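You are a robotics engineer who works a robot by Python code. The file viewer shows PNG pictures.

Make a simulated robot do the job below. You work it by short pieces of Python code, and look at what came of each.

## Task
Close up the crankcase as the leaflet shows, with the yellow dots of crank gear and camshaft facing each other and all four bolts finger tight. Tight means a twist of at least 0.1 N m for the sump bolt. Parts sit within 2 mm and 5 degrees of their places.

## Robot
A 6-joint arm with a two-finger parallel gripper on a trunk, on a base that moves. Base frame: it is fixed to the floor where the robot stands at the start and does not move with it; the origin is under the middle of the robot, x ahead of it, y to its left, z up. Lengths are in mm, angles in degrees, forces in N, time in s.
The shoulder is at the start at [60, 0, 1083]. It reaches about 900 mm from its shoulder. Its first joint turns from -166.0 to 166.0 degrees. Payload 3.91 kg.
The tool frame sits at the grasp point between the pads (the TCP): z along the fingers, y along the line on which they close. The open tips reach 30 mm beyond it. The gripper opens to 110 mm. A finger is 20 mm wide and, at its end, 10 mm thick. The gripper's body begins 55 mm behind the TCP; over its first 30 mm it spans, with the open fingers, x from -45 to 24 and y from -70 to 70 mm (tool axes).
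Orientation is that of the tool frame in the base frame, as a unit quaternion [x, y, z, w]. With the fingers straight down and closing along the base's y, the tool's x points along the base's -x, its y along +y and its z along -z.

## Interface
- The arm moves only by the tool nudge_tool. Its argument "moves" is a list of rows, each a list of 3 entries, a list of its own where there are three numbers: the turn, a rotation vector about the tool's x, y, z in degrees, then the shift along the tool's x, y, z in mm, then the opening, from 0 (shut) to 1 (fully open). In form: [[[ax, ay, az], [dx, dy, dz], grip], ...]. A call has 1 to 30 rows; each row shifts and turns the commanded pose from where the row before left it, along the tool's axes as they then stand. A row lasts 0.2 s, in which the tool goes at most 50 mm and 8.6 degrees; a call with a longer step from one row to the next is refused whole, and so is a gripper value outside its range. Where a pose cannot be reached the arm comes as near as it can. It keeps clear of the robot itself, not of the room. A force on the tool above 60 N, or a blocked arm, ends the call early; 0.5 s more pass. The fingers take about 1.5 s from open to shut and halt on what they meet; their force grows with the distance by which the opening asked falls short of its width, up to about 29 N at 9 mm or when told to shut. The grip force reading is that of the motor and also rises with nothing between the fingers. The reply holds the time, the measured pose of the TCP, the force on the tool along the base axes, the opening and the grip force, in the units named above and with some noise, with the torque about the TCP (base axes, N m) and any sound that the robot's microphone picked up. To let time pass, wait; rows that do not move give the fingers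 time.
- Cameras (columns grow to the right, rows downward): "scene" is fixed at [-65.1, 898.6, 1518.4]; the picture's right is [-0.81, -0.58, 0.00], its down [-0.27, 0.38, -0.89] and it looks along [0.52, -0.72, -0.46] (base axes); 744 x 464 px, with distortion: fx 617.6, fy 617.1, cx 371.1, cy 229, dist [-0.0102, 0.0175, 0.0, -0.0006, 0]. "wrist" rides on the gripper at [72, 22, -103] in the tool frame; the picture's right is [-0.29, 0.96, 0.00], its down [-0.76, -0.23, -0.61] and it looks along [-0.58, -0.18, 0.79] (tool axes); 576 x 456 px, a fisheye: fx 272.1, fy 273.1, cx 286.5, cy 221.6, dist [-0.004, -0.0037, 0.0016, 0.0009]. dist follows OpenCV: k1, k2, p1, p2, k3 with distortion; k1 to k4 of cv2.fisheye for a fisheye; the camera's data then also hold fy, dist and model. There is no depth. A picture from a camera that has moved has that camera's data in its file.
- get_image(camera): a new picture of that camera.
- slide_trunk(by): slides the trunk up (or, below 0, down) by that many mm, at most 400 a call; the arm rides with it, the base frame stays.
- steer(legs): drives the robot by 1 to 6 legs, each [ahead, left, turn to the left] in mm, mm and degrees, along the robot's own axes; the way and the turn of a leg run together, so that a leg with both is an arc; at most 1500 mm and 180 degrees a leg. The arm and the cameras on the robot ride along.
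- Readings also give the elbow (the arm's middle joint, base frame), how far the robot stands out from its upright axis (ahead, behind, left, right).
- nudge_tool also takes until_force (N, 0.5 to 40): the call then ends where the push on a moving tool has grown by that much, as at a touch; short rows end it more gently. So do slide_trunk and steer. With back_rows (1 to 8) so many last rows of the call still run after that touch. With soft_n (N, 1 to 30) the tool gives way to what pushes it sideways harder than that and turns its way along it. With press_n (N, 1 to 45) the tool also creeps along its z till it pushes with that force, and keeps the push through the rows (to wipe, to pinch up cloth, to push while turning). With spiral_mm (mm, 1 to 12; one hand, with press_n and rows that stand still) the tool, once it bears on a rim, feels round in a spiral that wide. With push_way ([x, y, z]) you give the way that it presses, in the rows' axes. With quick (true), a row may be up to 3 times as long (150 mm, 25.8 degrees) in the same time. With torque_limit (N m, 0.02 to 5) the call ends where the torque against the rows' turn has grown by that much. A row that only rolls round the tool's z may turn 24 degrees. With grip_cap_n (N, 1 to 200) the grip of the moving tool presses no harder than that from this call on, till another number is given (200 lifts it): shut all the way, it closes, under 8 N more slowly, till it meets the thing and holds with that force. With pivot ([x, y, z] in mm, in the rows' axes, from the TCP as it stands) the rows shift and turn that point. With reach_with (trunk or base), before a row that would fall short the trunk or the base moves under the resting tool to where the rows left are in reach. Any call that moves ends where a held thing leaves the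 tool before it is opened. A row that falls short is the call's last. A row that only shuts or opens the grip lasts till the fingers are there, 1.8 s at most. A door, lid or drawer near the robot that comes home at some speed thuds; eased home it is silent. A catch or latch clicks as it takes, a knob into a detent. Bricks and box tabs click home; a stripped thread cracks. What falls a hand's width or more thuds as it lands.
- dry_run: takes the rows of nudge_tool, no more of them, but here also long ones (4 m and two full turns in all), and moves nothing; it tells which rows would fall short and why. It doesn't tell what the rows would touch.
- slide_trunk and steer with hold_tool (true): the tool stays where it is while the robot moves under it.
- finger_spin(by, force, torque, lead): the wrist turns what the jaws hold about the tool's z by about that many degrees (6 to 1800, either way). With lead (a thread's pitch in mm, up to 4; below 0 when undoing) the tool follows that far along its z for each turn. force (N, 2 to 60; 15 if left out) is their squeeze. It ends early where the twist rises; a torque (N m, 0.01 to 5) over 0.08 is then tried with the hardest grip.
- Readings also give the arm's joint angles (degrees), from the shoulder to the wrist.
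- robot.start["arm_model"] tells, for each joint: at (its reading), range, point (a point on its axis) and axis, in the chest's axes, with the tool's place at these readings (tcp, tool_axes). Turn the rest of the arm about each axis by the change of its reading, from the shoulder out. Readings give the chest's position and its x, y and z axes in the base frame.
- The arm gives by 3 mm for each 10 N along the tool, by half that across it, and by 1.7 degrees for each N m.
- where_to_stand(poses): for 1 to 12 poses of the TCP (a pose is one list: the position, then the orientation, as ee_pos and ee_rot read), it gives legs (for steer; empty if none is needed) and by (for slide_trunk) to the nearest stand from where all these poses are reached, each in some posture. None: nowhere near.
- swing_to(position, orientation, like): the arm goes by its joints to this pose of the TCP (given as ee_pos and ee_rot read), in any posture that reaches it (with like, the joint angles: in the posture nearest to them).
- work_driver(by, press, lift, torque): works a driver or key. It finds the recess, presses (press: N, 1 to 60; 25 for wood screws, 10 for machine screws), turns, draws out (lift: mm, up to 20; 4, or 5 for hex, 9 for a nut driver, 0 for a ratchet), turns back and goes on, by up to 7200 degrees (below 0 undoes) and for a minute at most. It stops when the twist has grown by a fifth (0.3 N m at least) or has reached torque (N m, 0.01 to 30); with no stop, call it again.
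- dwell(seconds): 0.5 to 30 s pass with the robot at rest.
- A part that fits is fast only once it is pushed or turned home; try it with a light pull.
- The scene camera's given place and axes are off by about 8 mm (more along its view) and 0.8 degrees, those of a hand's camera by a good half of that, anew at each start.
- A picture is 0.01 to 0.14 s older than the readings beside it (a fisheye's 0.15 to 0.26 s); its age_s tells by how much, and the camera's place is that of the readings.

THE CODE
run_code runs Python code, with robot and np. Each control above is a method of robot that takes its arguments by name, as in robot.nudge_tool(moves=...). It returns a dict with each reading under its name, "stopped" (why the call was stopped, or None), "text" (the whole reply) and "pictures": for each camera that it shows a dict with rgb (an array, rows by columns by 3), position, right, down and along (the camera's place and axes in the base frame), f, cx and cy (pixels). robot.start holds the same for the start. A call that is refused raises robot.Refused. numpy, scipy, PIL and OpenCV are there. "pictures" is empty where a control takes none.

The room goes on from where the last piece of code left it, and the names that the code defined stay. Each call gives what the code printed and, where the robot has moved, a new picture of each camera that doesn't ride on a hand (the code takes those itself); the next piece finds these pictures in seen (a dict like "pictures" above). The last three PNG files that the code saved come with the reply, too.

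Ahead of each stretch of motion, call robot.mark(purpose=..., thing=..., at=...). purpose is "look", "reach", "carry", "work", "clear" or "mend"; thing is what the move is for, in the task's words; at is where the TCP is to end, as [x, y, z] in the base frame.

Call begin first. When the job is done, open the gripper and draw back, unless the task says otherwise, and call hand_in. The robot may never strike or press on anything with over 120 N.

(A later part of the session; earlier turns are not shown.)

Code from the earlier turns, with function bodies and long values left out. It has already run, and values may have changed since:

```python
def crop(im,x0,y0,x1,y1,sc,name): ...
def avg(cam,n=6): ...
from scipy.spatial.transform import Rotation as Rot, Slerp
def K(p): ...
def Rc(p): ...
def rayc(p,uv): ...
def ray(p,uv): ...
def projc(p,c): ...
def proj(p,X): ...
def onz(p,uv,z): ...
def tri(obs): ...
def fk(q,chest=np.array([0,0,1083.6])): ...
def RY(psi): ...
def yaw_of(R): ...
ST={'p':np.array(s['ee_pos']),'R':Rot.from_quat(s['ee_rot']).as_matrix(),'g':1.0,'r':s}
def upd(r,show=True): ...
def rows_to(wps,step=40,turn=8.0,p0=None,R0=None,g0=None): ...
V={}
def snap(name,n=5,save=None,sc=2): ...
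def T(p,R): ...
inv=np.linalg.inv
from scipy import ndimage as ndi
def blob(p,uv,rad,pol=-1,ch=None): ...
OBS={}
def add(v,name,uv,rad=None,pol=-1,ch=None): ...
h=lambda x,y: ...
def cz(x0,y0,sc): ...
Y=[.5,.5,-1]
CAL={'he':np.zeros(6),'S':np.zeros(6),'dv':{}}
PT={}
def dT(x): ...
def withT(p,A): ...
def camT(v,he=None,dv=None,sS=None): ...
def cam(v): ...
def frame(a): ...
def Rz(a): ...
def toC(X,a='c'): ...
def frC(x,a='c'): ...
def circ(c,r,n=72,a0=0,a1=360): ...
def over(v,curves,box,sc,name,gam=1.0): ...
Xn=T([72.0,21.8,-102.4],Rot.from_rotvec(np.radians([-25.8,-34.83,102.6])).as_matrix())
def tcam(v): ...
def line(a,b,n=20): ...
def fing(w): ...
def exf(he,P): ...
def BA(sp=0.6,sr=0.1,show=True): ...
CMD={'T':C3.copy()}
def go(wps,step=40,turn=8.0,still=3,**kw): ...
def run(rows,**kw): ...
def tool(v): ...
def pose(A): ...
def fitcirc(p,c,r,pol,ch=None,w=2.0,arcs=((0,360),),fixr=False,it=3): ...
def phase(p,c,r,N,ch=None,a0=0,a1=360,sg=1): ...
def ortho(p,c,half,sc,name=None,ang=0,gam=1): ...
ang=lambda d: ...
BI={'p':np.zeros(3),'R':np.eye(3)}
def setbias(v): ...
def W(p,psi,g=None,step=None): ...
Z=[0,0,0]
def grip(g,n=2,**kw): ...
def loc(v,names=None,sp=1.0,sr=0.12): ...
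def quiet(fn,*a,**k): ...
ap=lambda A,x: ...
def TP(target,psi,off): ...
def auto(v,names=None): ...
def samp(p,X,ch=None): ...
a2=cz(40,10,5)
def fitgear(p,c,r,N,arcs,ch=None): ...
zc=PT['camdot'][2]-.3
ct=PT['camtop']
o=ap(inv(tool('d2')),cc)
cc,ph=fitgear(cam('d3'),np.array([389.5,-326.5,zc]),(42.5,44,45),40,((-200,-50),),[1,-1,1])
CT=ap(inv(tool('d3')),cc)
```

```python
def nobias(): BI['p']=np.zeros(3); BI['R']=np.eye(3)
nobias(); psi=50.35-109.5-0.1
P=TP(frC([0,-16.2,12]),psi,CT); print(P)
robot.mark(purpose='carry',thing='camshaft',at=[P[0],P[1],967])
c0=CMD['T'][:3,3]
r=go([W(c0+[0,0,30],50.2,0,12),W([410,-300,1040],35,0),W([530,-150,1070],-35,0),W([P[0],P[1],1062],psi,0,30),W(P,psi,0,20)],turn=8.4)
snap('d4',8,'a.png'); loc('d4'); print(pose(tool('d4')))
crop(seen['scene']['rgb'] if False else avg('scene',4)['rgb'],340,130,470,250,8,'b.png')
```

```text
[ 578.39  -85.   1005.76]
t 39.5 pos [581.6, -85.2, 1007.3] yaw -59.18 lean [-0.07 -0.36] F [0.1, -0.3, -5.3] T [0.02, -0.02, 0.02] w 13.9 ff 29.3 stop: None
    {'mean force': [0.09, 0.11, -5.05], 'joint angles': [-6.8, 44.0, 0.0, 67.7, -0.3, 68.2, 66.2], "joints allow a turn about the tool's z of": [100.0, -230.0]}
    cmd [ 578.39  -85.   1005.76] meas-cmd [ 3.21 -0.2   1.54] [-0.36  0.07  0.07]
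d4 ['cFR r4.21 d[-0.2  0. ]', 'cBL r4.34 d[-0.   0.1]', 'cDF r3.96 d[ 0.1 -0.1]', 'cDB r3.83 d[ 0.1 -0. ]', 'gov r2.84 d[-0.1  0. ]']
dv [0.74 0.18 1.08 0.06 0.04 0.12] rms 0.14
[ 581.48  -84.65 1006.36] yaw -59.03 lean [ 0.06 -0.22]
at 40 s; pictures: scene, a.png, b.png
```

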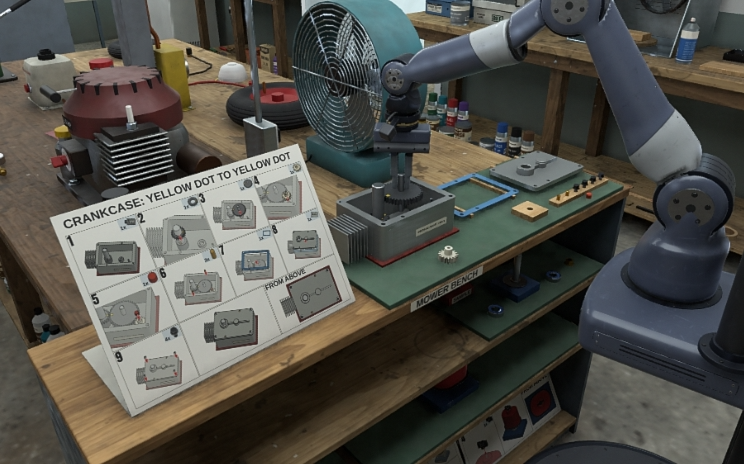

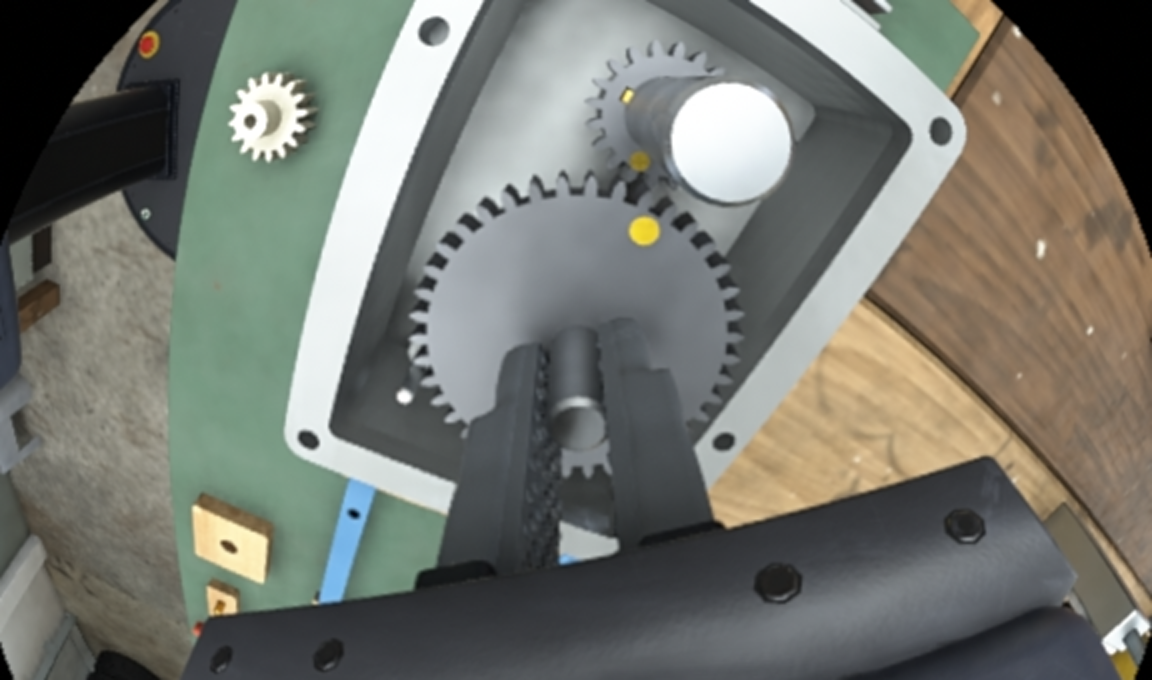

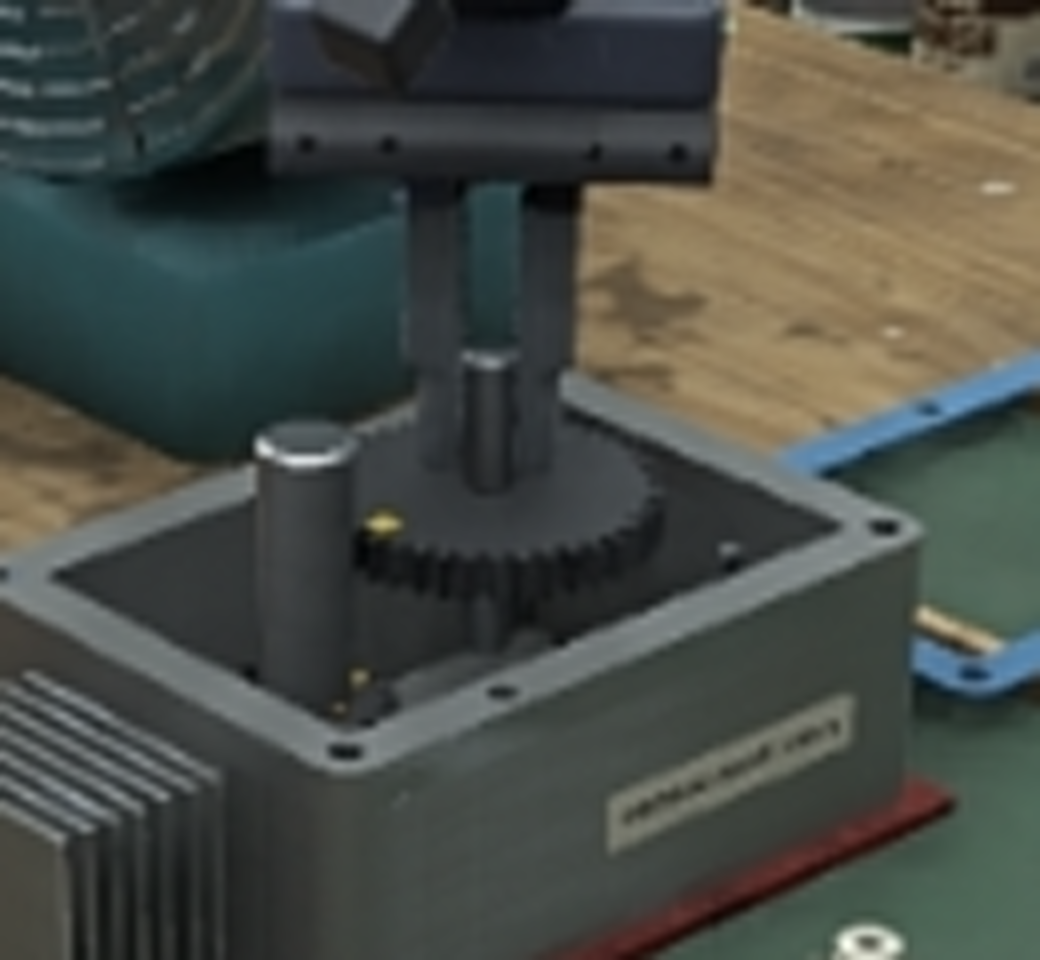

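```python
add('d4','pin',h(405,396),3.7,1)
BA(1.0,0.12,show=['bore','pin','gov']); print(frame('c'),(Xn@dT(CAL['he']))[:3,3]); an=frame('c')[1]
print(toC(PT['bore']),toC(PT['pin']))
p=cam('d4')
for z in(43,44,45,46):
    c_,r_,e_=fitcirc(p,frC([0,50.3,z]),11,-1,w=1.2); print('shaft top',toC(c_),r_,e_)
def camgear(v):
    Tt=tool(v); tc=tcam(v); cc,ph=fitgear(tc,CT,(42.5,44,45),40,((-60,100),)); 
    d=onz(tc,blob(tc,h(644,230),7,1,Y)[0],CT[2]-.3); a=ang(d-cc); gap=ph+4.5+9*np.round((a-ph-4.5)/9)
    D=Tt[:3,:3]@np.array([np.cos(np.radians(gap)),np.sin(np.radians(gap)),0])
    print('in hand',cc,'dot',a,gap,'| case',toC(ap(Tt,CT)),'dir',ang(D)-frame('c')[1],'bottom',toC(ap(Tt,CT+[0,0,45])))
camgear('d3');camgear('d4')
print(blob(V['d3'],h(644,230),7,1,Y),blob(V['d4'],h(644,230),7,1,Y))
for z in(-26,-27):
    cc,ph=fitgear(p,frC([0,50.3,z]),(21,22,23),20,((85,200),),[-1,-1,-1]); d=onz(p,blob(p,h(639,161),5,1,Y)[0],cc[2]+.3); print(toC(cc),(ph-an)%18,ang(d-cc)-an,toC(d))
over('d4',[circ(frC([0,50.3,-26.5]),24.3,21),circ(ap(tool('d4'),CT),46.4,41,an+4.5,an+364.5)][1:]+[circ(frC([0,50.3,-26.5]),24.3,21,an,an+360)],(270,10,410,130),8,'a.png');
```

```text
d4 pin [201.8  197.79] [6.74 7.5 ] moved 0.4
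cost 58.7 n 233 he [-2.1  -0.51 11.28  0.16  0.26  0.14] +- [0.25 0.22 0.43 0.06 0.08 0.08] S [-0.75  5.14 11.34 -0.92 -0.4   0.  ]
a3 rms 0.09 [-4.85 -0.64  1.26 -0.15 -0.02 -0.15] []
a2 rms 0.10 [ 1.66 -0.64  0.47 -0.05  0.03 -0.01] []
a1 rms 0.06 [-0.98 -0.03 -0.17  0.03 -0.03 -0.16] []
S rms 0.09 None []
b3 rms 0.10 [ 0.29 -0.51 -0.41 -0.09 -0.04  0.04] []
c1 rms 0.15 [-0.45  0.68 -0.49 -0.1   0.07  0.04] []
c4 rms 0.03 [ 0.8   0.36  0.6  -0.01  0.04 -0.02] []
c6 rms 0.05 [-0.2  -0.77  0.28 -0.    0.03  0.01] []
c7 rms 0.15 [ 0.58  0.08 -0.39  0.08 -0.08  0.05] []
d1 rms 0.08 [-0.25 -0.57 -0.44 -0.02  0.01 -0.06] []
d2 rms 0.06 [-0.09 -0.15 -0.3   0.05  0.07  0.07] []
d3 rms 0.05 [-0.2   0.96  0.14  0.1  -0.07 -0.1 ] []
d4 rms 0.08 [0.68 0.02 0.94 0.04 0.01 0.08] []
bore [577.36 -84.05 895.12] [0.49 0.43 0.72]
gov [439.99 -46.21 895.77] [0.46 0.45 0.67]
pin [ 530.66 -125.    947.69] [0.43 0.41 0.61]
(array([580.97, -68.11, 955.28]), np.float64(-12.693459596219476)) [ 66.43  17.91 -93.14]
[ -0.02 -16.34 -60.16] [-36.58 -66.55  -7.59]
shaft top [ 1.13 50.08 43.  ] 11.521763848868659 0.03170263919647291
shaft top [ 0.84 50.03 44.  ] 11.408083335244015 0.006264986593089716
shaft top [ 0.54 49.97 45.  ] 11.292092891314194 0.005475098784405219
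shaft top [ 0.23 49.93 46.  ] 11.178662733506199 0.003953267363518975
in hand [ 1.24 -0.32 38.5 ] dot 43.36533454156255 43.608081430274304 | case [-129.87 -294.17  -38.65] dir -160.55542250808452 bottom [-130.   -294.42  -83.65]
in hand [ 1.15 -0.4  38.5 ] dot 43.45782362722586 43.58745472739708 | case [  3.03 -15.33  12.62] dir 90.09003745182423 bottom [  3.1  -15.52 -32.38]
(array([321.7, 114.8]), array([14.04, 14.62])) (array([321.73, 114.98]), array([13.66, 14.4 ]))
[  1.33  50.18 -26.  ] 9.551482054689377 -95.28726417949301 [ -0.21  33.58 -25.7 ]
[  1.37  50.14 -27.  ] 9.267638772119493 -94.8285886063984 [ -0.04  33.51 -26.7 ]
at 40 s; pictures: a.png
```

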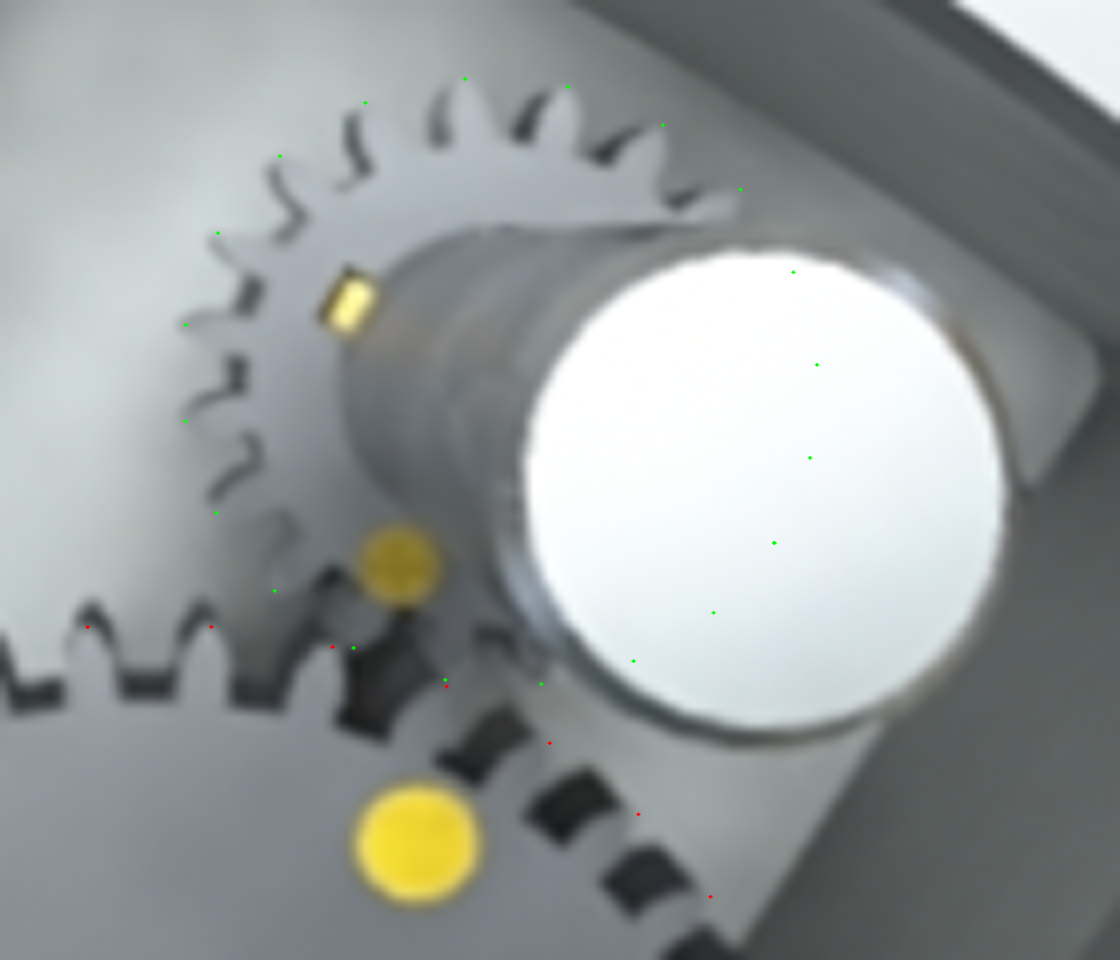

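```python
def rel(d,dpsi=0,g=None,step=None,dR=None):
    R=Rz(dpsi)@CMD['T'][:3,:3]
    if dR is not None: R=Rot.from_rotvec(np.radians(dR)).as_matrix()@R
    w=(CMD['T'][:3,3]+np.array(d,float),R,g); return w+(step,) if step else w
CT=np.array([1.2,-0.35,38.5])
d=frC([0,-16.3,-10.5])-ap(tool('d4'),CT)
r=go([rel(d,-0.08,0,5)],until_force=5)
snap('d5',6,'a.png'); loc('d5'); print(pose(tool('d5'))); camgear('d5')
```

```text
t 41.3 pos [576.5, -84.0, 984.7] yaw -59.18 lean [-0.07 -0.36] F [-0.4, 0.7, -4.6] T [0.0, 0.02, 0.01] w 13.9 ff 29.2 stop: None
    {'mean force': [-0.05, 0.17, -4.99], 'joint angles': [-6.9, 45.3, 0.0, 69.9, -0.3, 64.8, 66.3], "joints allow a turn about the tool's z of": [100.0, -230.0]}
    cmd [575.35 -85.18 982.64] meas-cmd [1.15 1.18 2.06] [-0.36  0.07  0.15]
d5 ['cFR r4.20 d[-0.1  0.1]', 'cBL r4.35 d[-0.   0.1]', 'cDF r4.02 d[ 0.1 -0.1]', 'cDB r3.87 d[ 0.1 -0. ]', 'gov r2.94 d[-0.1 -0. ]']
dv [ 0.36 -0.09  1.22  0.01  0.02  0.02] rms 0.12
[577.12 -84.27 984.2 ] yaw -59.03 lean [-0.02 -0.25]
in hand [ 1.13 -0.35 38.5 ] dot 43.39558242828123 43.61660741558769 | case [ -1.27 -16.14  -9.58] dir 90.04298898242592 bottom [ -1.24 -16.34 -54.58]
at 41 s; pictures: scene, a.png
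```

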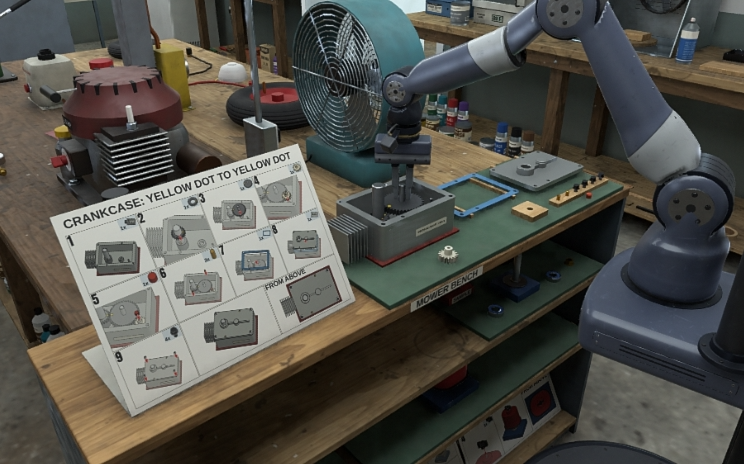

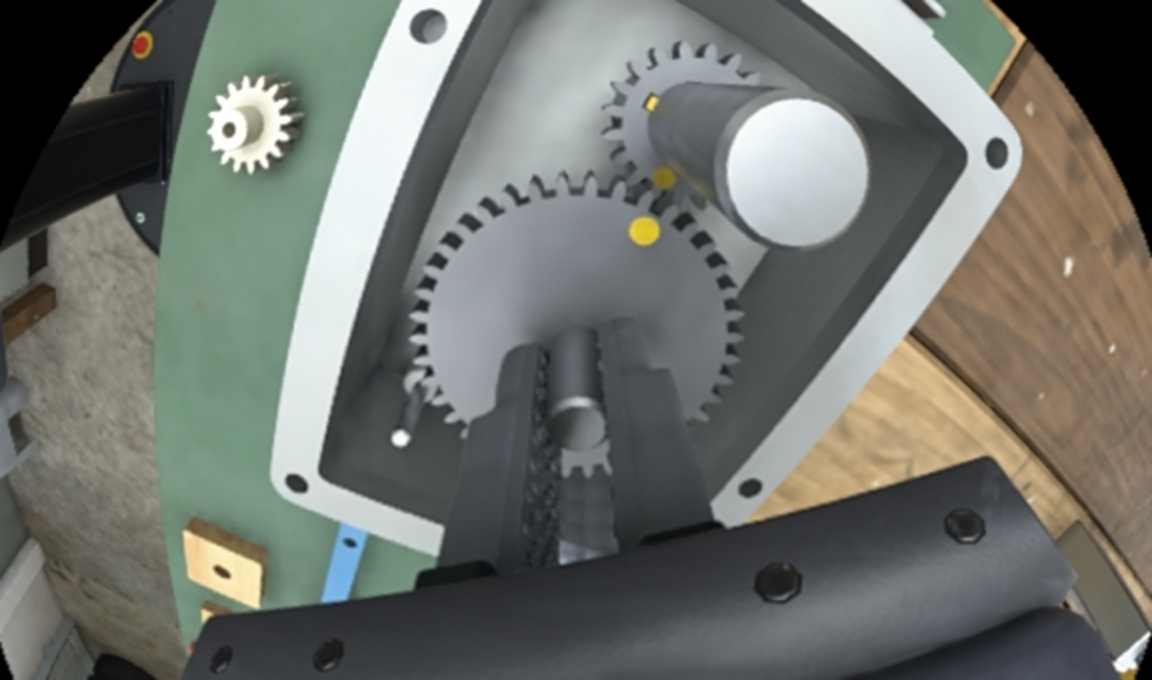

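```python
dc=lambda x,y,z=0: Rz(frame('c')[1])@np.array([x,y,z],float)
r=go([rel(dc(1.0,0,-2.5),0,0,2.5),rel(dc(1.0,0,-21),0,0,2)],until_force=7)
snap('d6',6,'a.png'); loc('d6'); print(pose(tool('d6'))); camgear('d6')
```

```text
t 44.4 pos [577.3, -86.0, 967.8] yaw -59.08 lean [ 0.04 -0.16] F [0.9, 0.3, -3.8] T [0.04, 0.03, 0.0] w 13.9 ff 29.2 stop: stopped in row 13: the force on the tool changed by as much as was asked; the commanded pose now lies on the row's line, as far along as the tool got
    {'joint angles': [-6.7, 46.7, 0.0, 70.5, -0.1, 62.6, 66.0], "joints allow a turn about the tool's z of": [100.0, -230.0], 'stopped in row 13': "the force on the tool changed by as much as was asked; the commanded pose now lies on the row's line, as far along as the tool got"}
    cmd [576.33 -85.4  961.64] meas-cmd [ 0.97 -0.6   6.16] [-0.16 -0.04  0.25]
d6 ['cFR r4.24 d[-0.1 -0. ]', 'cBL r4.39 d[0.  0.1]', 'cDF r4.04 d[ 0.1 -0.1]', 'gov r2.88 d[-0.1  0. ]']
dv [-1.21  0.4   0.79 -0.    0.03  0.05] rms 0.10
[577.92 -85.37 967.57] yaw -59.03 lean [ 0.08 -0.03]
in hand [ 1.05 -0.45 38.5 ] dot 43.47493812458217 43.75938293301513 | case [ -0.21 -16.89 -26.21] dir 89.90221533652425 bottom [ -0.15 -16.9  -71.21]
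at 44 s; pictures: scene, a.png
```

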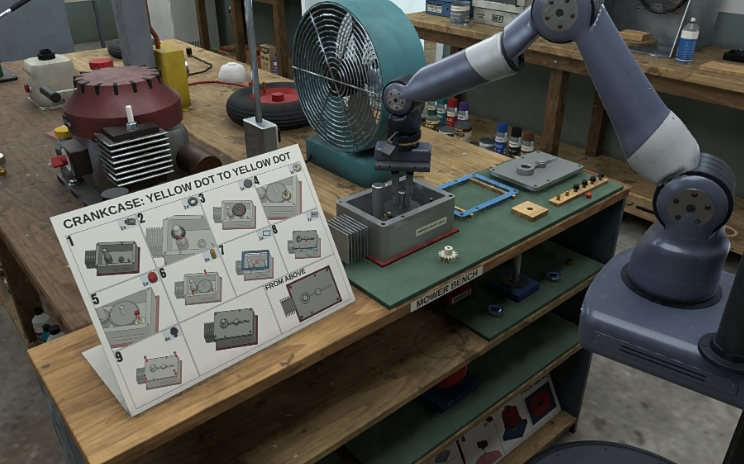

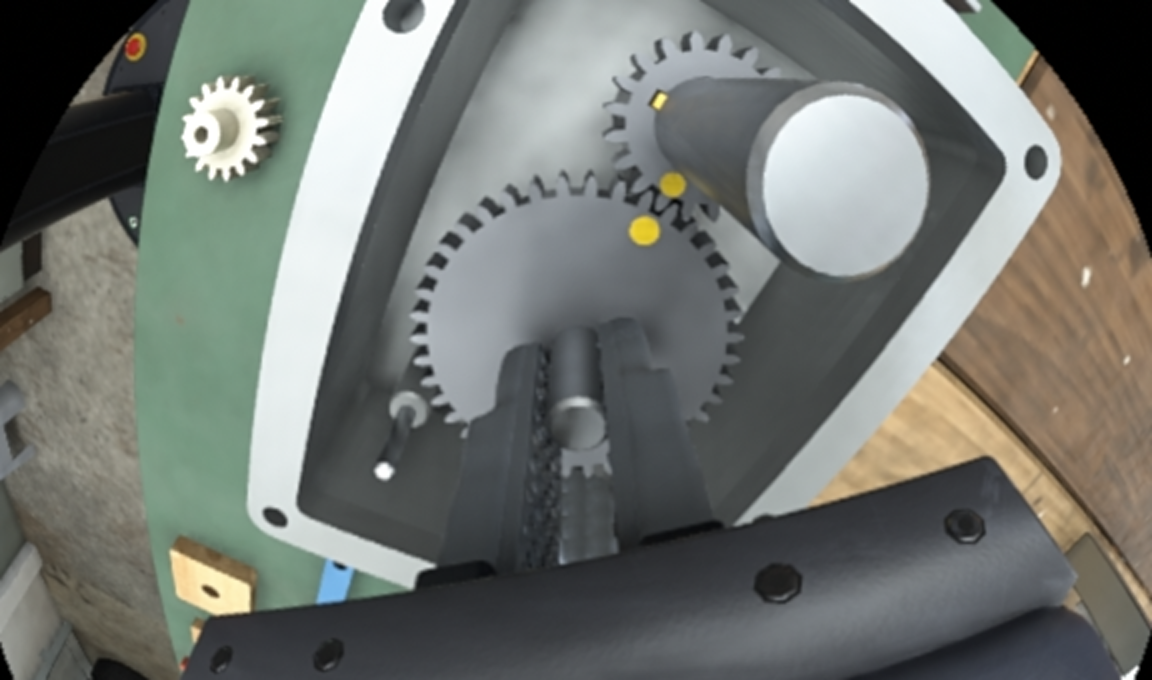

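```python
import re
def run(rows,**kw):
    r=robot.nudge_tool(moves=rows,**kw); ST['g']=rows[-1][2]; upd(r)
    As=[CMD['T']]
    for a,d,g in rows: As.append(As[-1]@T(d,Rot.from_rotvec(np.radians(a)).as_matrix()))
    A=As[-1]
    if r['stopped']:
        m=re.search(r'row (\d+)',r['stopped'])
        if m and "row's line" in r['stopped']:
            k=int(m.group(1)); A=As[k].copy()
            while k>1 and np.linalg.norm(As[k][:3,3]-As[k-1][:3,3])<1e-6: k-=1
            d=As[k][:3,3]-As[k-1][:3,3]; d/=max(np.linalg.norm(d),1e-9); A[:3,3]+=d*((ST['p']-A[:3,3])@d)
        else: A=T(ST['p'],ST['R'])
    CMD['T']=A
    print('    cmd',A[:3,3],'meas-cmd',ST['p']-A[:3,3],np.degrees(Rot.from_matrix(ST['R']@A[:3,:3].T).as_rotvec()))
    return r
def upd(r,show=True):
    ST['p']=np.array(r['ee_pos'],float); ST['R']=Rot.from_quat(r['ee_rot']).as_matrix(); ST['r']=r
    z=ST['R'][:,2]
    print('t',r['t'],'pos',r['ee_pos'],'yaw %.2f'%yaw_of(ST['R']),'lean',np.degrees(z[:2]),'F',r['wrist_force'],'T',r['torque'],'w',r['gripper_width'],'ff',r['finger_force'],'stop:',r['stopped'])
    print('   ',{k:v for k,v in r.items() if not k.startswith('stopped') and k not in('t','ee_pos','ee_rot','wrist_force','torque','gripper_width','finger_force','text','pictures','elbow','trunk travel left (down, up)','robot x, y, heading','stands out','chest position','chest axes')})
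    return r
CMD['T']=T([576.33,-85.4,967.8],RY(psi-0.08))
r=run([[Z,[0,0,2],0]]*3+[[Z,Z,0]]*3)
snap('d7',6); loc('d7'); print(pose(tool('d7'))); camgear('d7')
def edge(p,a,b,n=200):
    X=np.linspace(a,b,n); dv=np.abs(ndi.gaussian_filter1d(samp(p,X),5,order=1,mode='nearest')); return X[np.argmax(dv)]
for v in('d7','b3'): print(toC(edge(cam(v),frC([-63,-66,0]),frC([-52,-66,0]))),toC(edge(cam(v),frC([-40,-93,0]),frC([-40,-82,0]))),toC(edge(cam(v),frC([-78,-66,0]),frC([-66,-66,0]))))
for v in('d7','d4','c1'):
    for z in(-14,-15):
        cc,ph=fitgear(cam(v),PT['gov']+[0,0,z],(16.5,17.5,18.5),16,((0,360),)); print(v,cc,ph)
print(fitcirc(cam('c1'),PT['gov'],8,-1,arcs=((80,180),)))
over('d7',[circ(PT['gov'],8,24),circ(PT['gov']+[0,0,-14],19.9,17,ph,ph+360),circ(PT['gov']+[0,0,-26],19.9,17,ph,ph+360)],(80,30,150,100),12,'a.png')
ortho(cam('d7'),frC([0,0,-26]),100,5,'b.png',frame('c')[1]);
```

```text
t 45.7 pos [577.4, -86.0, 967.8] yaw -59.08 lean [ 0.04 -0.16] F [-1.2, 0.2, 7.1] T [0.04, 0.13, 0.02] w 13.9 ff 28.8 stop: None
    {'mean force': [-0.78, -0.4, 7.89], 'joint angles': [-6.7, 46.9, 0.0, 70.3, 0.0, 62.7, 65.9], "joints allow a turn about the tool's z of": [100.0, -230.0]}
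    cmd [576.33 -85.4  961.8 ] meas-cmd [ 1.07 -0.6   6.  ] [-0.16 -0.04  0.25]
d7 ['cFR r4.20 d[-0.1  0.1]', 'cBL r4.40 d[0.  0.1]', 'cDF r4.04 d[ 0.1 -0.1]', 'gov r2.95 d[-0.1 -0. ]']
dv [-1.15  0.38  0.75  0.    0.02  0.03] rms 0.12
[578.04 -85.36 967.54] yaw -59.02 lean [0.05 0.01]
in hand [ 1.05 -0.48 38.5 ] dot 43.423051671190215 43.76441330626902 | case [ -0.12 -16.83 -26.24] dir 89.91378527251084 bottom [ -0.08 -16.82 -71.24]
[-58.74 -66.     0.  ] [-40.   -88.69   0.  ] [-75.05 -66.     0.  ]
[-58.69 -66.     0.  ] [-40.   -88.69   0.  ] [-74.98 -66.     0.  ]
d7 [439.5  -46.31 881.77] 9.198736916790995
d7 [438.84 -46.46 880.77] 9.201325928652935
d4 [439.6  -46.27 881.77] 9.22161893438677
d4 [439.04 -46.41 880.77] 9.22621673569128
c1 [440.12 -46.46 881.77] 9.101239964179126
c1 [440.33 -46.95 880.77] 9.103961697538995
(array([439.32, -45.03, 895.77]), np.float64(6.820655600692577), np.float64(0.052648190945040696))
at 46 s; pictures: scene, a.png, b.png
```

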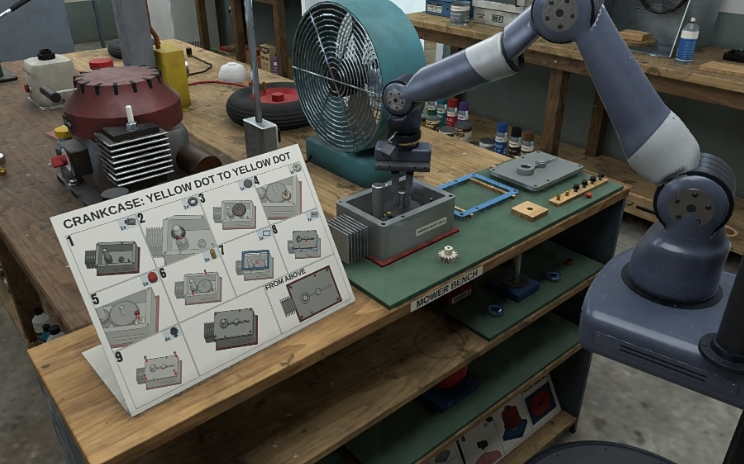

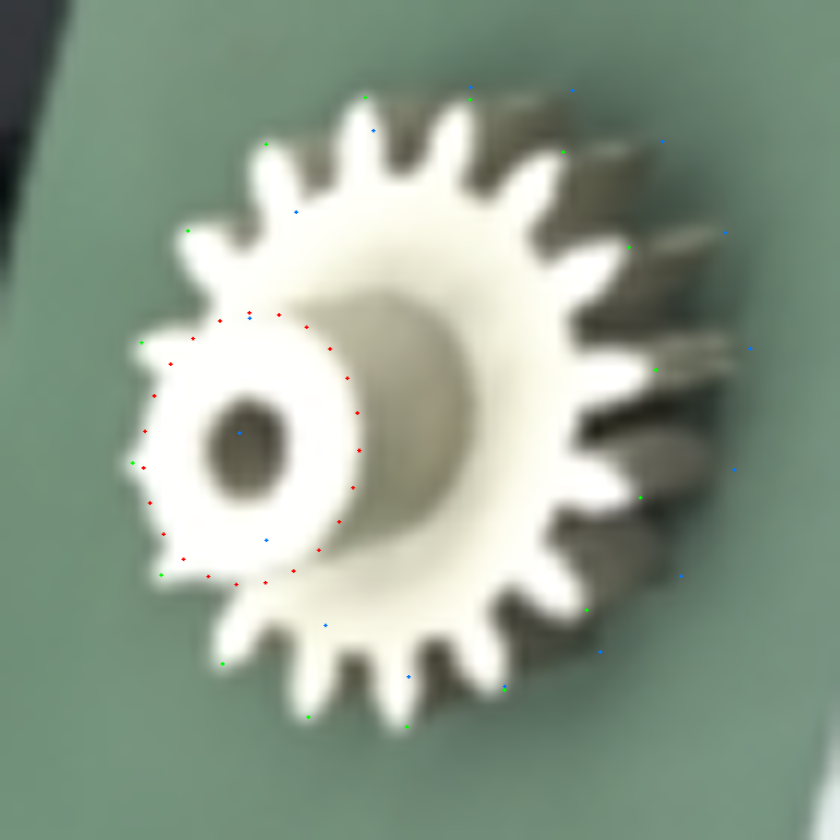

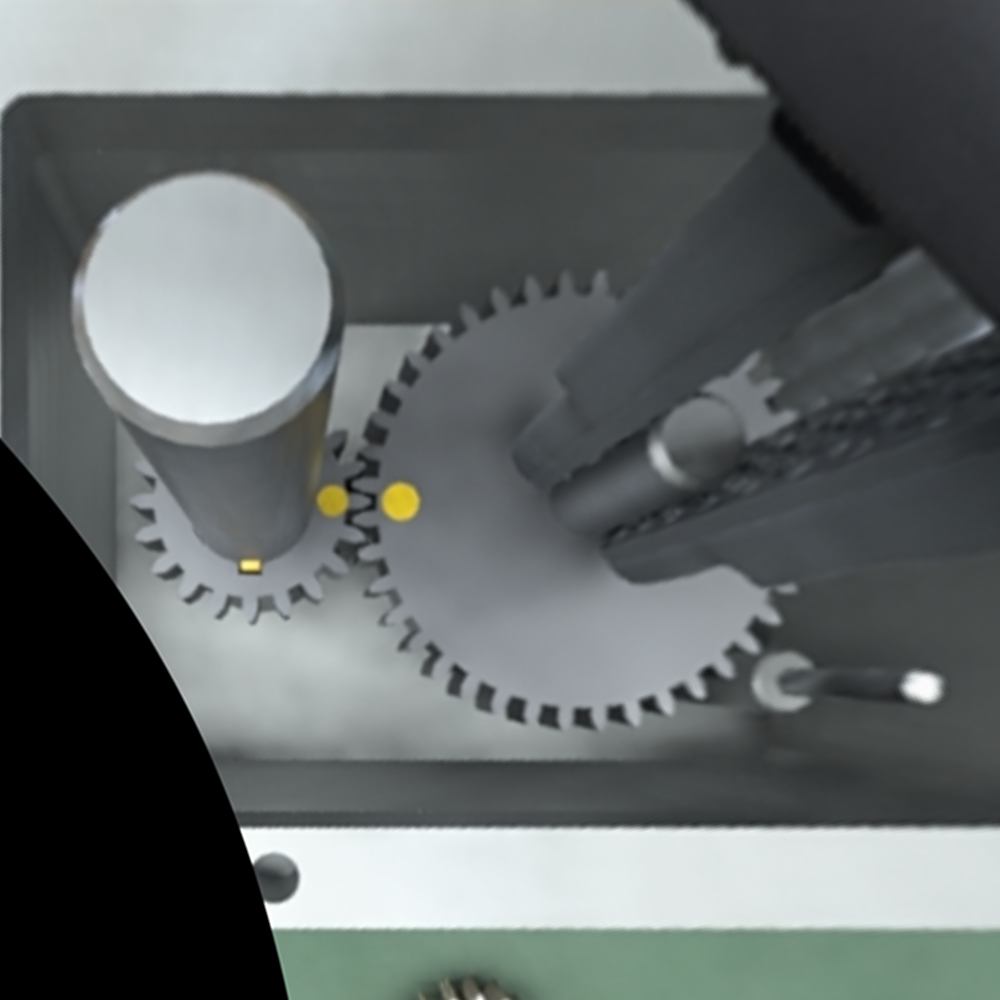

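```python
robot.mark(purpose='clear',thing='camshaft',at=[577,-85,1010])
r=run([[Z,[0,0,-4],0],[Z,Z,0.27]])
gv=PT['gov']; nobias()
robot.mark(purpose='reach',thing='governor gear',at=[gv[0],gv[1],914.5])
r=go([rel([0,0,48],0,0.27,20)],still=3)
snap('e0',6); loc('e0'); an=frame('c')[1]
cc,ph=fitgear(cam('e0'),frC([0,-16.5,-26.2]),(42.5,44,45),40,((100,220),(0,50))); print('cam',toC(cc),(ph-an)%9)
r=go([W([480,-58,1008],-80,0.27),W([gv[0],gv[1],965],-89.8,0.27,30),W([gv[0],gv[1],935],-89.8,0.27,20)])
snap('e1',6,'a.png'); loc('e1'); print(pose(tool('e1')))
```

```text
t 46.5 pos [577.6, -83.5, 965.3] yaw -59.08 lean [ 0.04 -0.16] F [0.3, -0.2, -0.7] T [0.02, -0.02, -0.02] w 29.6 ff 0.1 stop: None
    {'joint angles': [-6.8, 47.0, 0.0, 70.5, -0.1, 62.5, 66.0], "joints allow a turn about the tool's z of": [100.0, -230.0]}
    cmd [576.33 -85.4  965.8 ] meas-cmd [ 1.27  1.9  -0.5 ] [-0.16 -0.04  0.25]
t 47.8 pos [577.1, -84.4, 1014.2] yaw -59.08 lean [ 0.04 -0.16] F [-0.1, -0.1, -0.2] T [0.0, 0.02, -0.02] w 29.6 ff 0.0 stop: None
    {'mean force': [0.0, 0.01, 0.1], 'joint angles': [-6.7, 43.2, 0.0, 67.9, 0.0, 68.8, 66.0], "joints allow a turn about the tool's z of": [100.0, -230.0]}
    cmd [ 576.33  -85.4  1013.8 ] meas-cmd [0.77 1.   0.4 ] [-0.16 -0.04  0.25]
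e0 ['cFR r4.11 d[-0.1 -0. ]', 'cBL r4.35 d[-0.   0.1]', 'cDF r3.99 d[ 0.1 -0.1]', 'gov r2.85 d[0. 0.]']
dv [-0.62  0.4  -0.14  0.06 -0.03  0.04] rms 0.10
cam [  0.15 -17.06 -26.2 ] 4.455983775171067
t 49.9 pos [439.5, -46.8, 936.7] yaw -89.35 lean [ 0.41 -0.24] F [0.1, 0.4, 0.0] T [-0.01, -0.01, 0.0] w 29.6 ff 0.1 stop: None
    {'mean force': [0.24, -0.35, -0.13], 'joint angles': [-14.6, 34.9, 0.0, 99.7, -0.3, 45.1, 104.4], "joints allow a turn about the tool's z of": [60.0, -270.0]}
    cmd [439.99 -46.21 935.  ] meas-cmd [-0.49 -0.59  1.7 ] [-0.24 -0.41  0.45]
e1 ['cDF r3.99 d[ 0. -0.]', 'gov r3.17 d[-0.  0.]']
dv [ 1.1   0.26  2.11 -0.07  0.06 -0.04] rms 0.03
[441.89 -46.97 934.86] yaw -89.24 lean [ 0.33 -0.15]
at 50 s; pictures: scene, a.png
```

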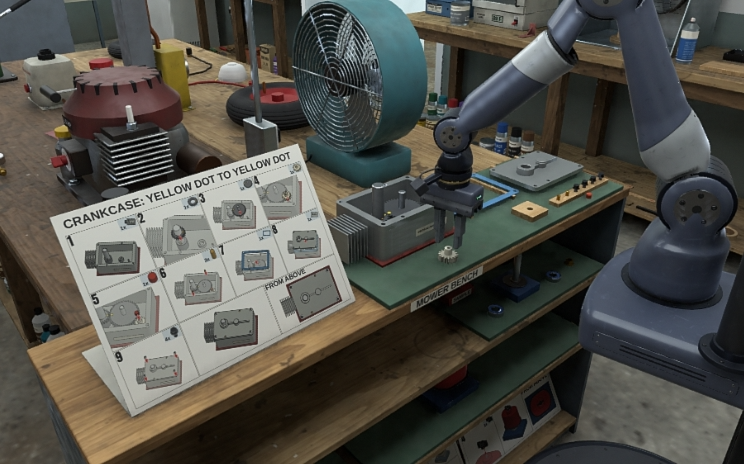

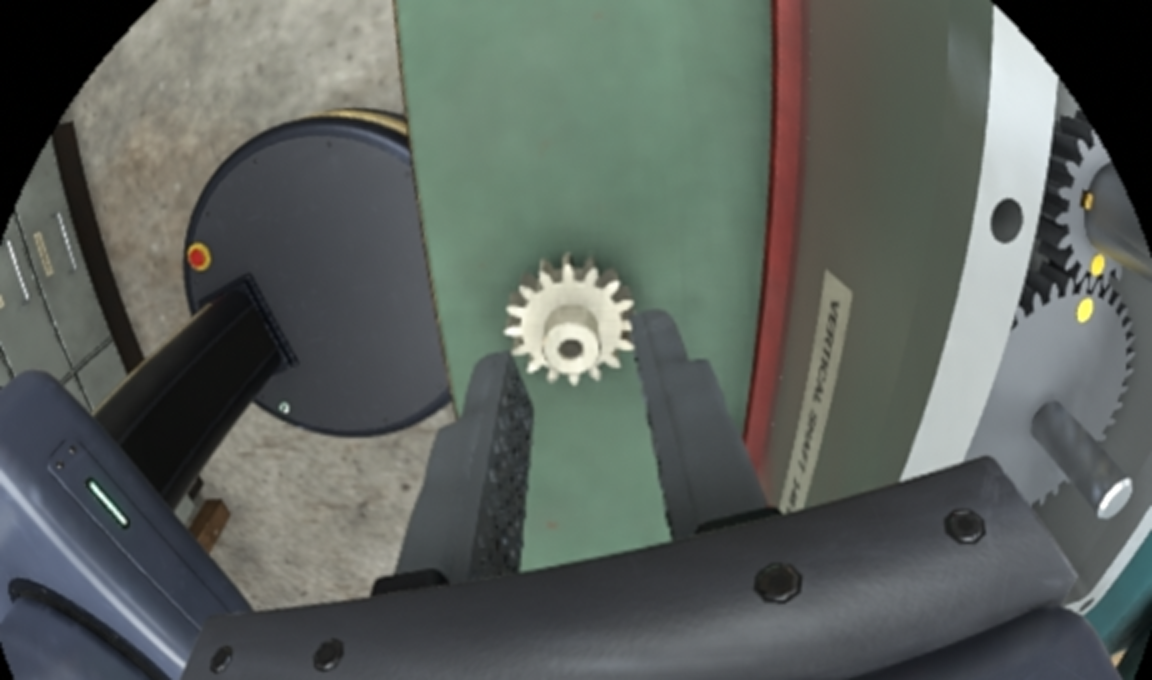

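```python
d=np.array([gv[0],gv[1],915.5])-tool('e1')[:3,3]; d[:2]*=.8
r=go([rel(d,0,0.27,10)],still=3)
snap('e2',4); loc('e2'); o=ap(inv(tool('e2')),gv); print(pose(tool('e2')),o)
assert np.hypot(*o[:2])<2.2
r=run([[Z,Z,0.0],[Z,Z,0.0]])
snap('e3',6,'a.png'); tc=tcam('e3')
print(fitcirc(tc,[o[0],0,o[2]],3.1,1,w=1.2),fitgear(tc,np.array([o[0],0,o[2]+14]),(16.5,17.5,18.5),16,((-45,68),)))
```

```text
t 51.0 pos [439.8, -44.9, 914.8] yaw -89.35 lean [ 0.41 -0.24] F [0.5, -0.1, 0.6] T [-0.04, 0.01, 0.0] w 29.6 ff 0.0 stop: None
    {'mean force': [0.36, -0.14, 0.11], 'joint angles': [-14.8, 37.4, 0.0, 100.5, -0.4, 41.9, 104.6], "joints allow a turn about the tool's z of": [60.0, -270.0]}
    cmd [438.46 -45.6  915.64] meas-cmd [ 1.34  0.7  -0.84] [-0.24 -0.41  0.45]
e2 ['cDF r4.00 d[-0. -0.]', 'gov r3.05 d[-0.  0.]']
dv [ 0.93  0.67  0.9  -0.03  0.03 -0.  ] rms 0.01
[440.08 -46.12 914.92] yaw -89.19 lean [ 0.32 -0.19] [-0.02 -0.2  19.15]
t 52.0 pos [439.7, -44.8, 915.3] yaw -89.35 lean [ 0.41 -0.24] F [-0.1, -0.5, 0.1] T [0.0, 0.0, -0.01] w 14.6 ff 28.9 stop: None
    {'mean force': [0.05, -0.3, -0.07], 'joint angles': [-14.8, 37.3, 0.0, 100.4, -0.4, 42.0, 104.7], "joints allow a turn about the tool's z of": [60.0, -270.0]}
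    cmd [438.46 -45.6  915.64] meas-cmd [ 1.24  0.8  -0.34] [-0.24 -0.41  0.45]
(array([ 0.  , -0.32, 19.15]), np.float64(3.4571186339972653), np.float64(0.0624625237760813)) (array([ 0.03,  0.49, 33.15]), np.float64(-10.473117119408638))
at 52 s; pictures: scene, a.png
```

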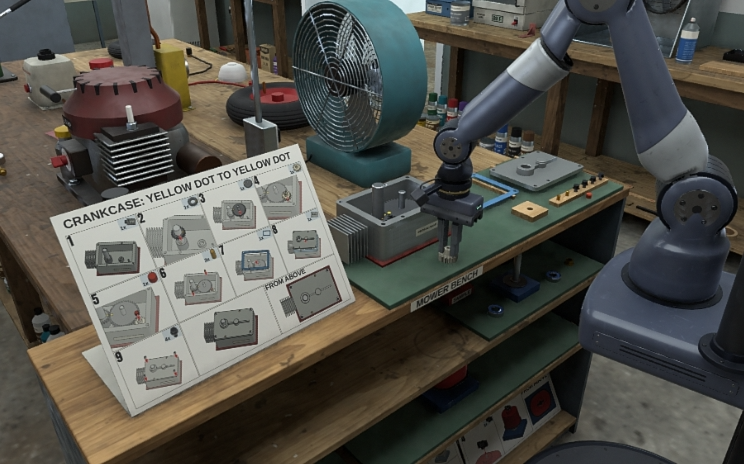

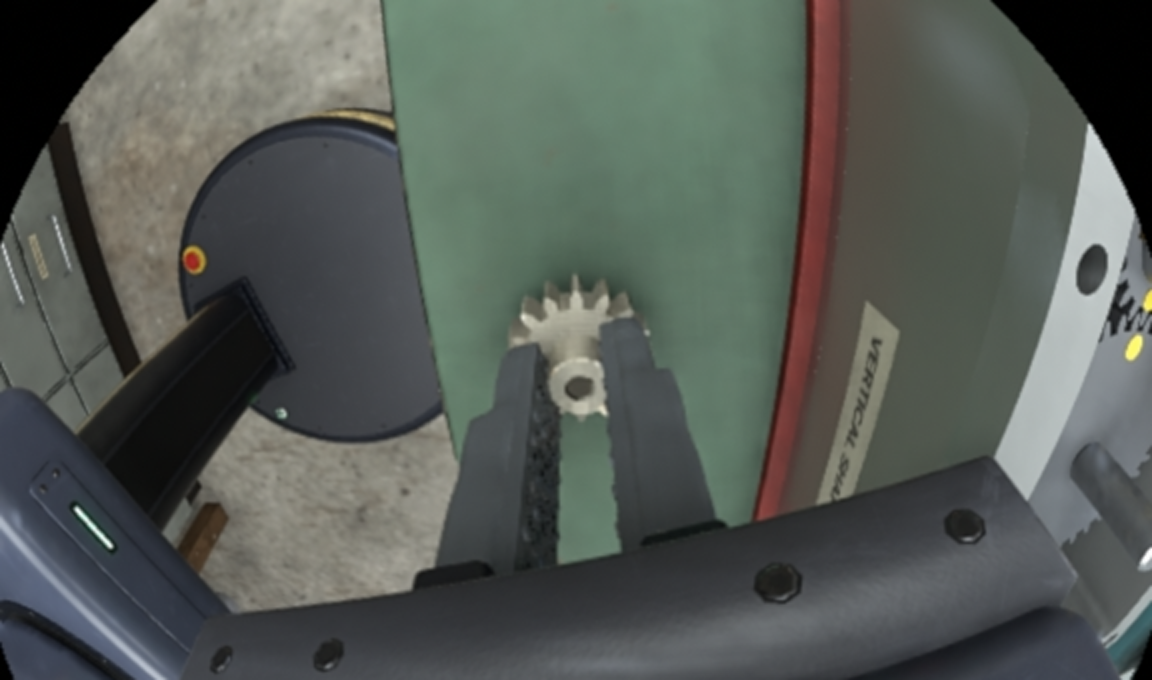

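```python
GV=np.array([0,-0.32,45.2]); pt=phase(tc,np.array([0,-.32,33.2]),17.5,16,a0=-32,a1=59); print(pt)
pin=toC(PT['pin']); psi=-89.19-12.9
P=TP(frC([pin[0],pin[1],1.5]),psi,GV); nobias(); BI['R']=Rz(.4)
robot.mark(purpose='carry',thing='governor gear',at=[P[0],P[1],962])
r=go([rel([0,0,50],0,0,25),W([455,-60,1015],-93,0),W([P[0],P[1],1020],psi,0,30),W(P,psi,0,10)])
snap('e4',8,'a.png'); loc('e4'); print(pose(tool('e4')),toC(ap(tool('e4'),GV)),pin)
```

```text
(np.float64(-7.702391548712394), np.float64(22.362199242548655))
t 54.7 pos [532.4, -124.8, 1001.7] yaw -102.02 lean [ 0.2  -0.43] F [0.4, -0.1, -0.4] T [0.04, 0.01, -0.04] w 14.6 ff 29.1 stop: None
    {'mean force': [0.2, 0.19, -0.38], 'joint angles': [-2.8, 37.3, 0.0, 80.4, -0.3, 62.0, 105.3], "joints allow a turn about the tool's z of": [60.0, -270.0]}
    cmd [ 530.97 -125.06 1001.98] meas-cmd [ 1.43  0.26 -0.28] [-0.43 -0.2   0.47]
e4 ['cBR r4.29 d[ 0. -0.]', 'cDB r3.96 d[-0.  0.]']
dv [ 0.21  0.92  0.95 -0.01 -0.04  0.04] rms 0.03
[ 532.13 -124.44 1001.4 ] yaw -102.15 lean [ 0.19 -0.28] [-35.39 -65.87   0.92] [-36.58 -66.55  -7.59]
at 55 s; pictures: scene, a.png
```

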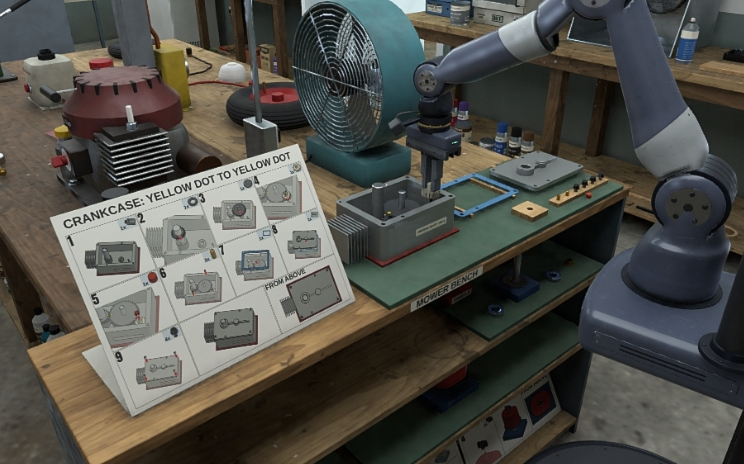

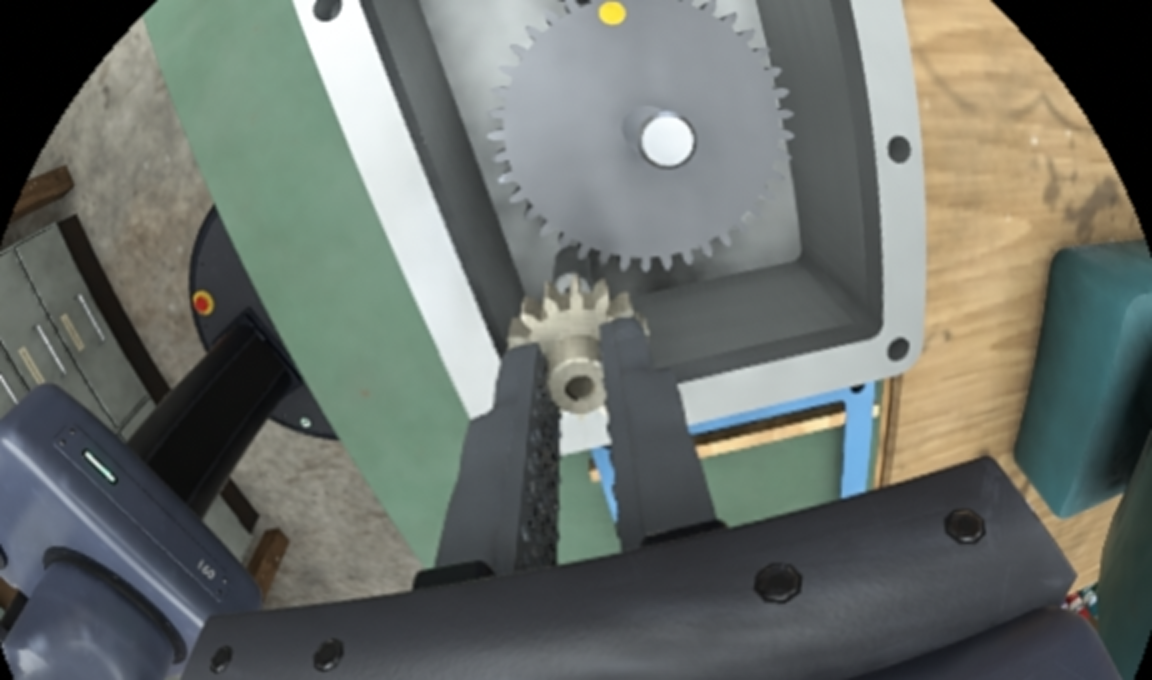

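```python
for v in('e0','e1','e4'):
    c_,r_,e_=fitcirc(cam(v),frC([0,-17,11.4]),5.8,-1,w=1.3); print(v,toC(c_),r_,e_); OBS[(v,'ctop')]=proj(cam(v),c_)[0]
PT['ctop'],e=tri([(cam(v),OBS[(v,'ctop')]) for v in('e0','e1','e4')]); print(toC(PT['ctop']),e)
def bright(v,n,r0):
    c_,r_,e_=fitcirc(cam(v),PT[n],r0,-1,w=2.0)
    if abs(r_-r0)<.4 and e_<.15: OBS[(v,n)]=proj(cam(v),c_)[0]
    else: print('no',n,r_,e_)
def govstate(v):
    Tt=tool(v); an=frame('c')[1]; cc,ph=fitgear(cam(v),frC([0,-17,-26.2]),(42.5,44,45),40,((-200,-160),(-120,-75),(-20,40)))
    G=ap(Tt,GV); a=ang(G-cc); gap=(ph+4.5-a+4.5)%9-4.5; tooth=(yaw_of(Tt[:3,:3])+180+8.2-(a+180)+11.25)%22.5-11.25
    print(pose(Tt),'bottom',toC(G),'cam',toC(cc),'gap off %.2f mm, tooth off %.2f mm'%(np.radians(gap)*44,-np.radians(tooth)*17.6))
loc('e4'); govstate('e4')
d=frC([pin[0],pin[1],-5])-ap(tool('e4'),GV); d[:2]*=.8
r=go([rel(d,0,0,3)],until_force=4)
snap('e5',6); quiet(loc,'e5'); bright('e5','ctop',5.8); loc('e5'); govstate('e5')
```

```text
e0 [  0.08 -16.74  11.4 ] 5.847428207107561 0.08901255327199564
e1 [ -1.1  -15.62  11.4 ] 6.92410547385997 0.19867280844344037
e4 [ -0.1  -16.54  11.4 ] 5.887994198383514 0.021139905611680897
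[  0.11 -16.61  10.92] [array([ 0.15, -0.52]), array([-0.22,  0.55]), array([ 0.31, -0.06])]
e4 ['cBR r4.28 d[0. 0.]', 'cDB r3.96 d[ 0. -0.]']
dv [ 0.39  0.74  1.05 -0.04 -0.06  0.06] rms 0.03
[ 532.27 -124.47 1001.25] yaw -102.18 lean [ 0.17 -0.29] bottom [-35.26 -65.88   0.77] cam [  0.2  -16.64 -26.2 ] gap off -0.35 mm, tooth off 0.16 mm
t 55.9 pos [531.3, -124.5, 995.5] yaw -102.02 lean [ 0.2  -0.43] F [0.3, -0.2, -0.5] T [-0.02, 0.02, 0.0] w 14.6 ff 29.0 stop: None
    {'mean force': [-0.16, 0.22, 0.13], 'joint angles': [-2.7, 37.7, 0.0, 81.0, -0.3, 61.0, 105.1], "joints allow a turn about the tool's z of": [60.0, -270.0]}
    cmd [ 529.82 -125.35  996.21] meas-cmd [ 1.48  0.85 -0.71] [-0.43 -0.2   0.47]
e5 ['cBR r4.29 d[-0.   0.1]', 'cDB r3.95 d[ 0.1 -0. ]']
dv [ 0.84  0.03  0.32 -0.07 -0.02  0.05] rms 0.05
[ 531.23 -125.59  995.06] yaw -102.16 lean [ 0.21 -0.28] bottom [-36.   -67.18  -5.42] cam [  0.14 -16.61 -26.2 ] gap off -0.45 mm, tooth off 0.22 mm
at 56 s; pictures: scene
```

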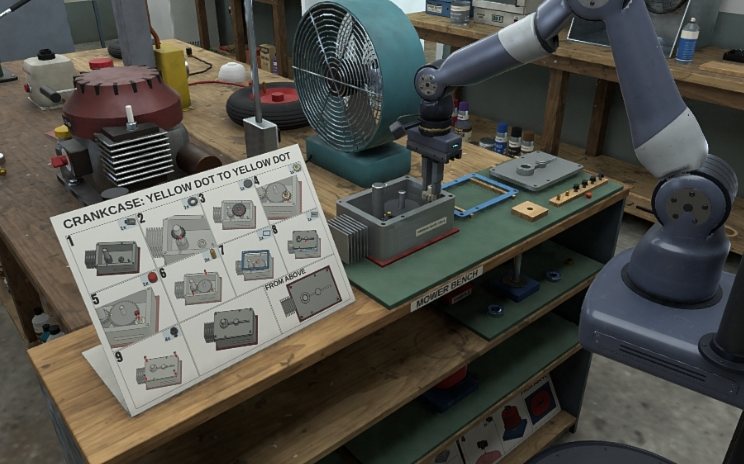

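```python
r=go([rel(dc(-.55,.5,-1.5),0,0,2),rel(dc(-.55,.5,-18),0,0,2.5)],until_force=5)
snap('e6',6,'a.png'); quiet(loc,'e6'); bright('e6','ctop',5.8); loc('e6'); govstate('e6')
```

```text
t 58.3 pos [531.0, -124.3, 978.0] yaw -102.02 lean [ 0.13 -0.34] F [0.3, -0.3, -0.2] T [0.04, -0.02, -0.01] w 14.6 ff 28.7 stop: None
    {'mean force': [-0.13, 0.52, 0.0], 'joint angles': [-2.8, 39.3, 0.0, 82.0, -0.3, 58.5, 105.2], "joints allow a turn about the tool's z of": [60.0, -270.0]}
    cmd [ 529.39 -124.74  978.21] meas-cmd [ 1.61  0.44 -0.21] [-0.34 -0.13  0.47]
e6 ['cBR r4.32 d[-0.  0.]', 'cDB r3.97 d[0. 0.]']
dv [ 0.98 -0.4   0.49 -0.03 -0.02  0.04] rms 0.03
[ 530.55 -124.74  977.13] yaw -102.16 lean [ 0.26 -0.27] bottom [-36.81 -66.49 -23.35] cam [  0.14 -16.5  -26.2 ] gap off 0.22 mm, tooth off -0.06 mm
at 58 s; pictures: scene, a.png
```

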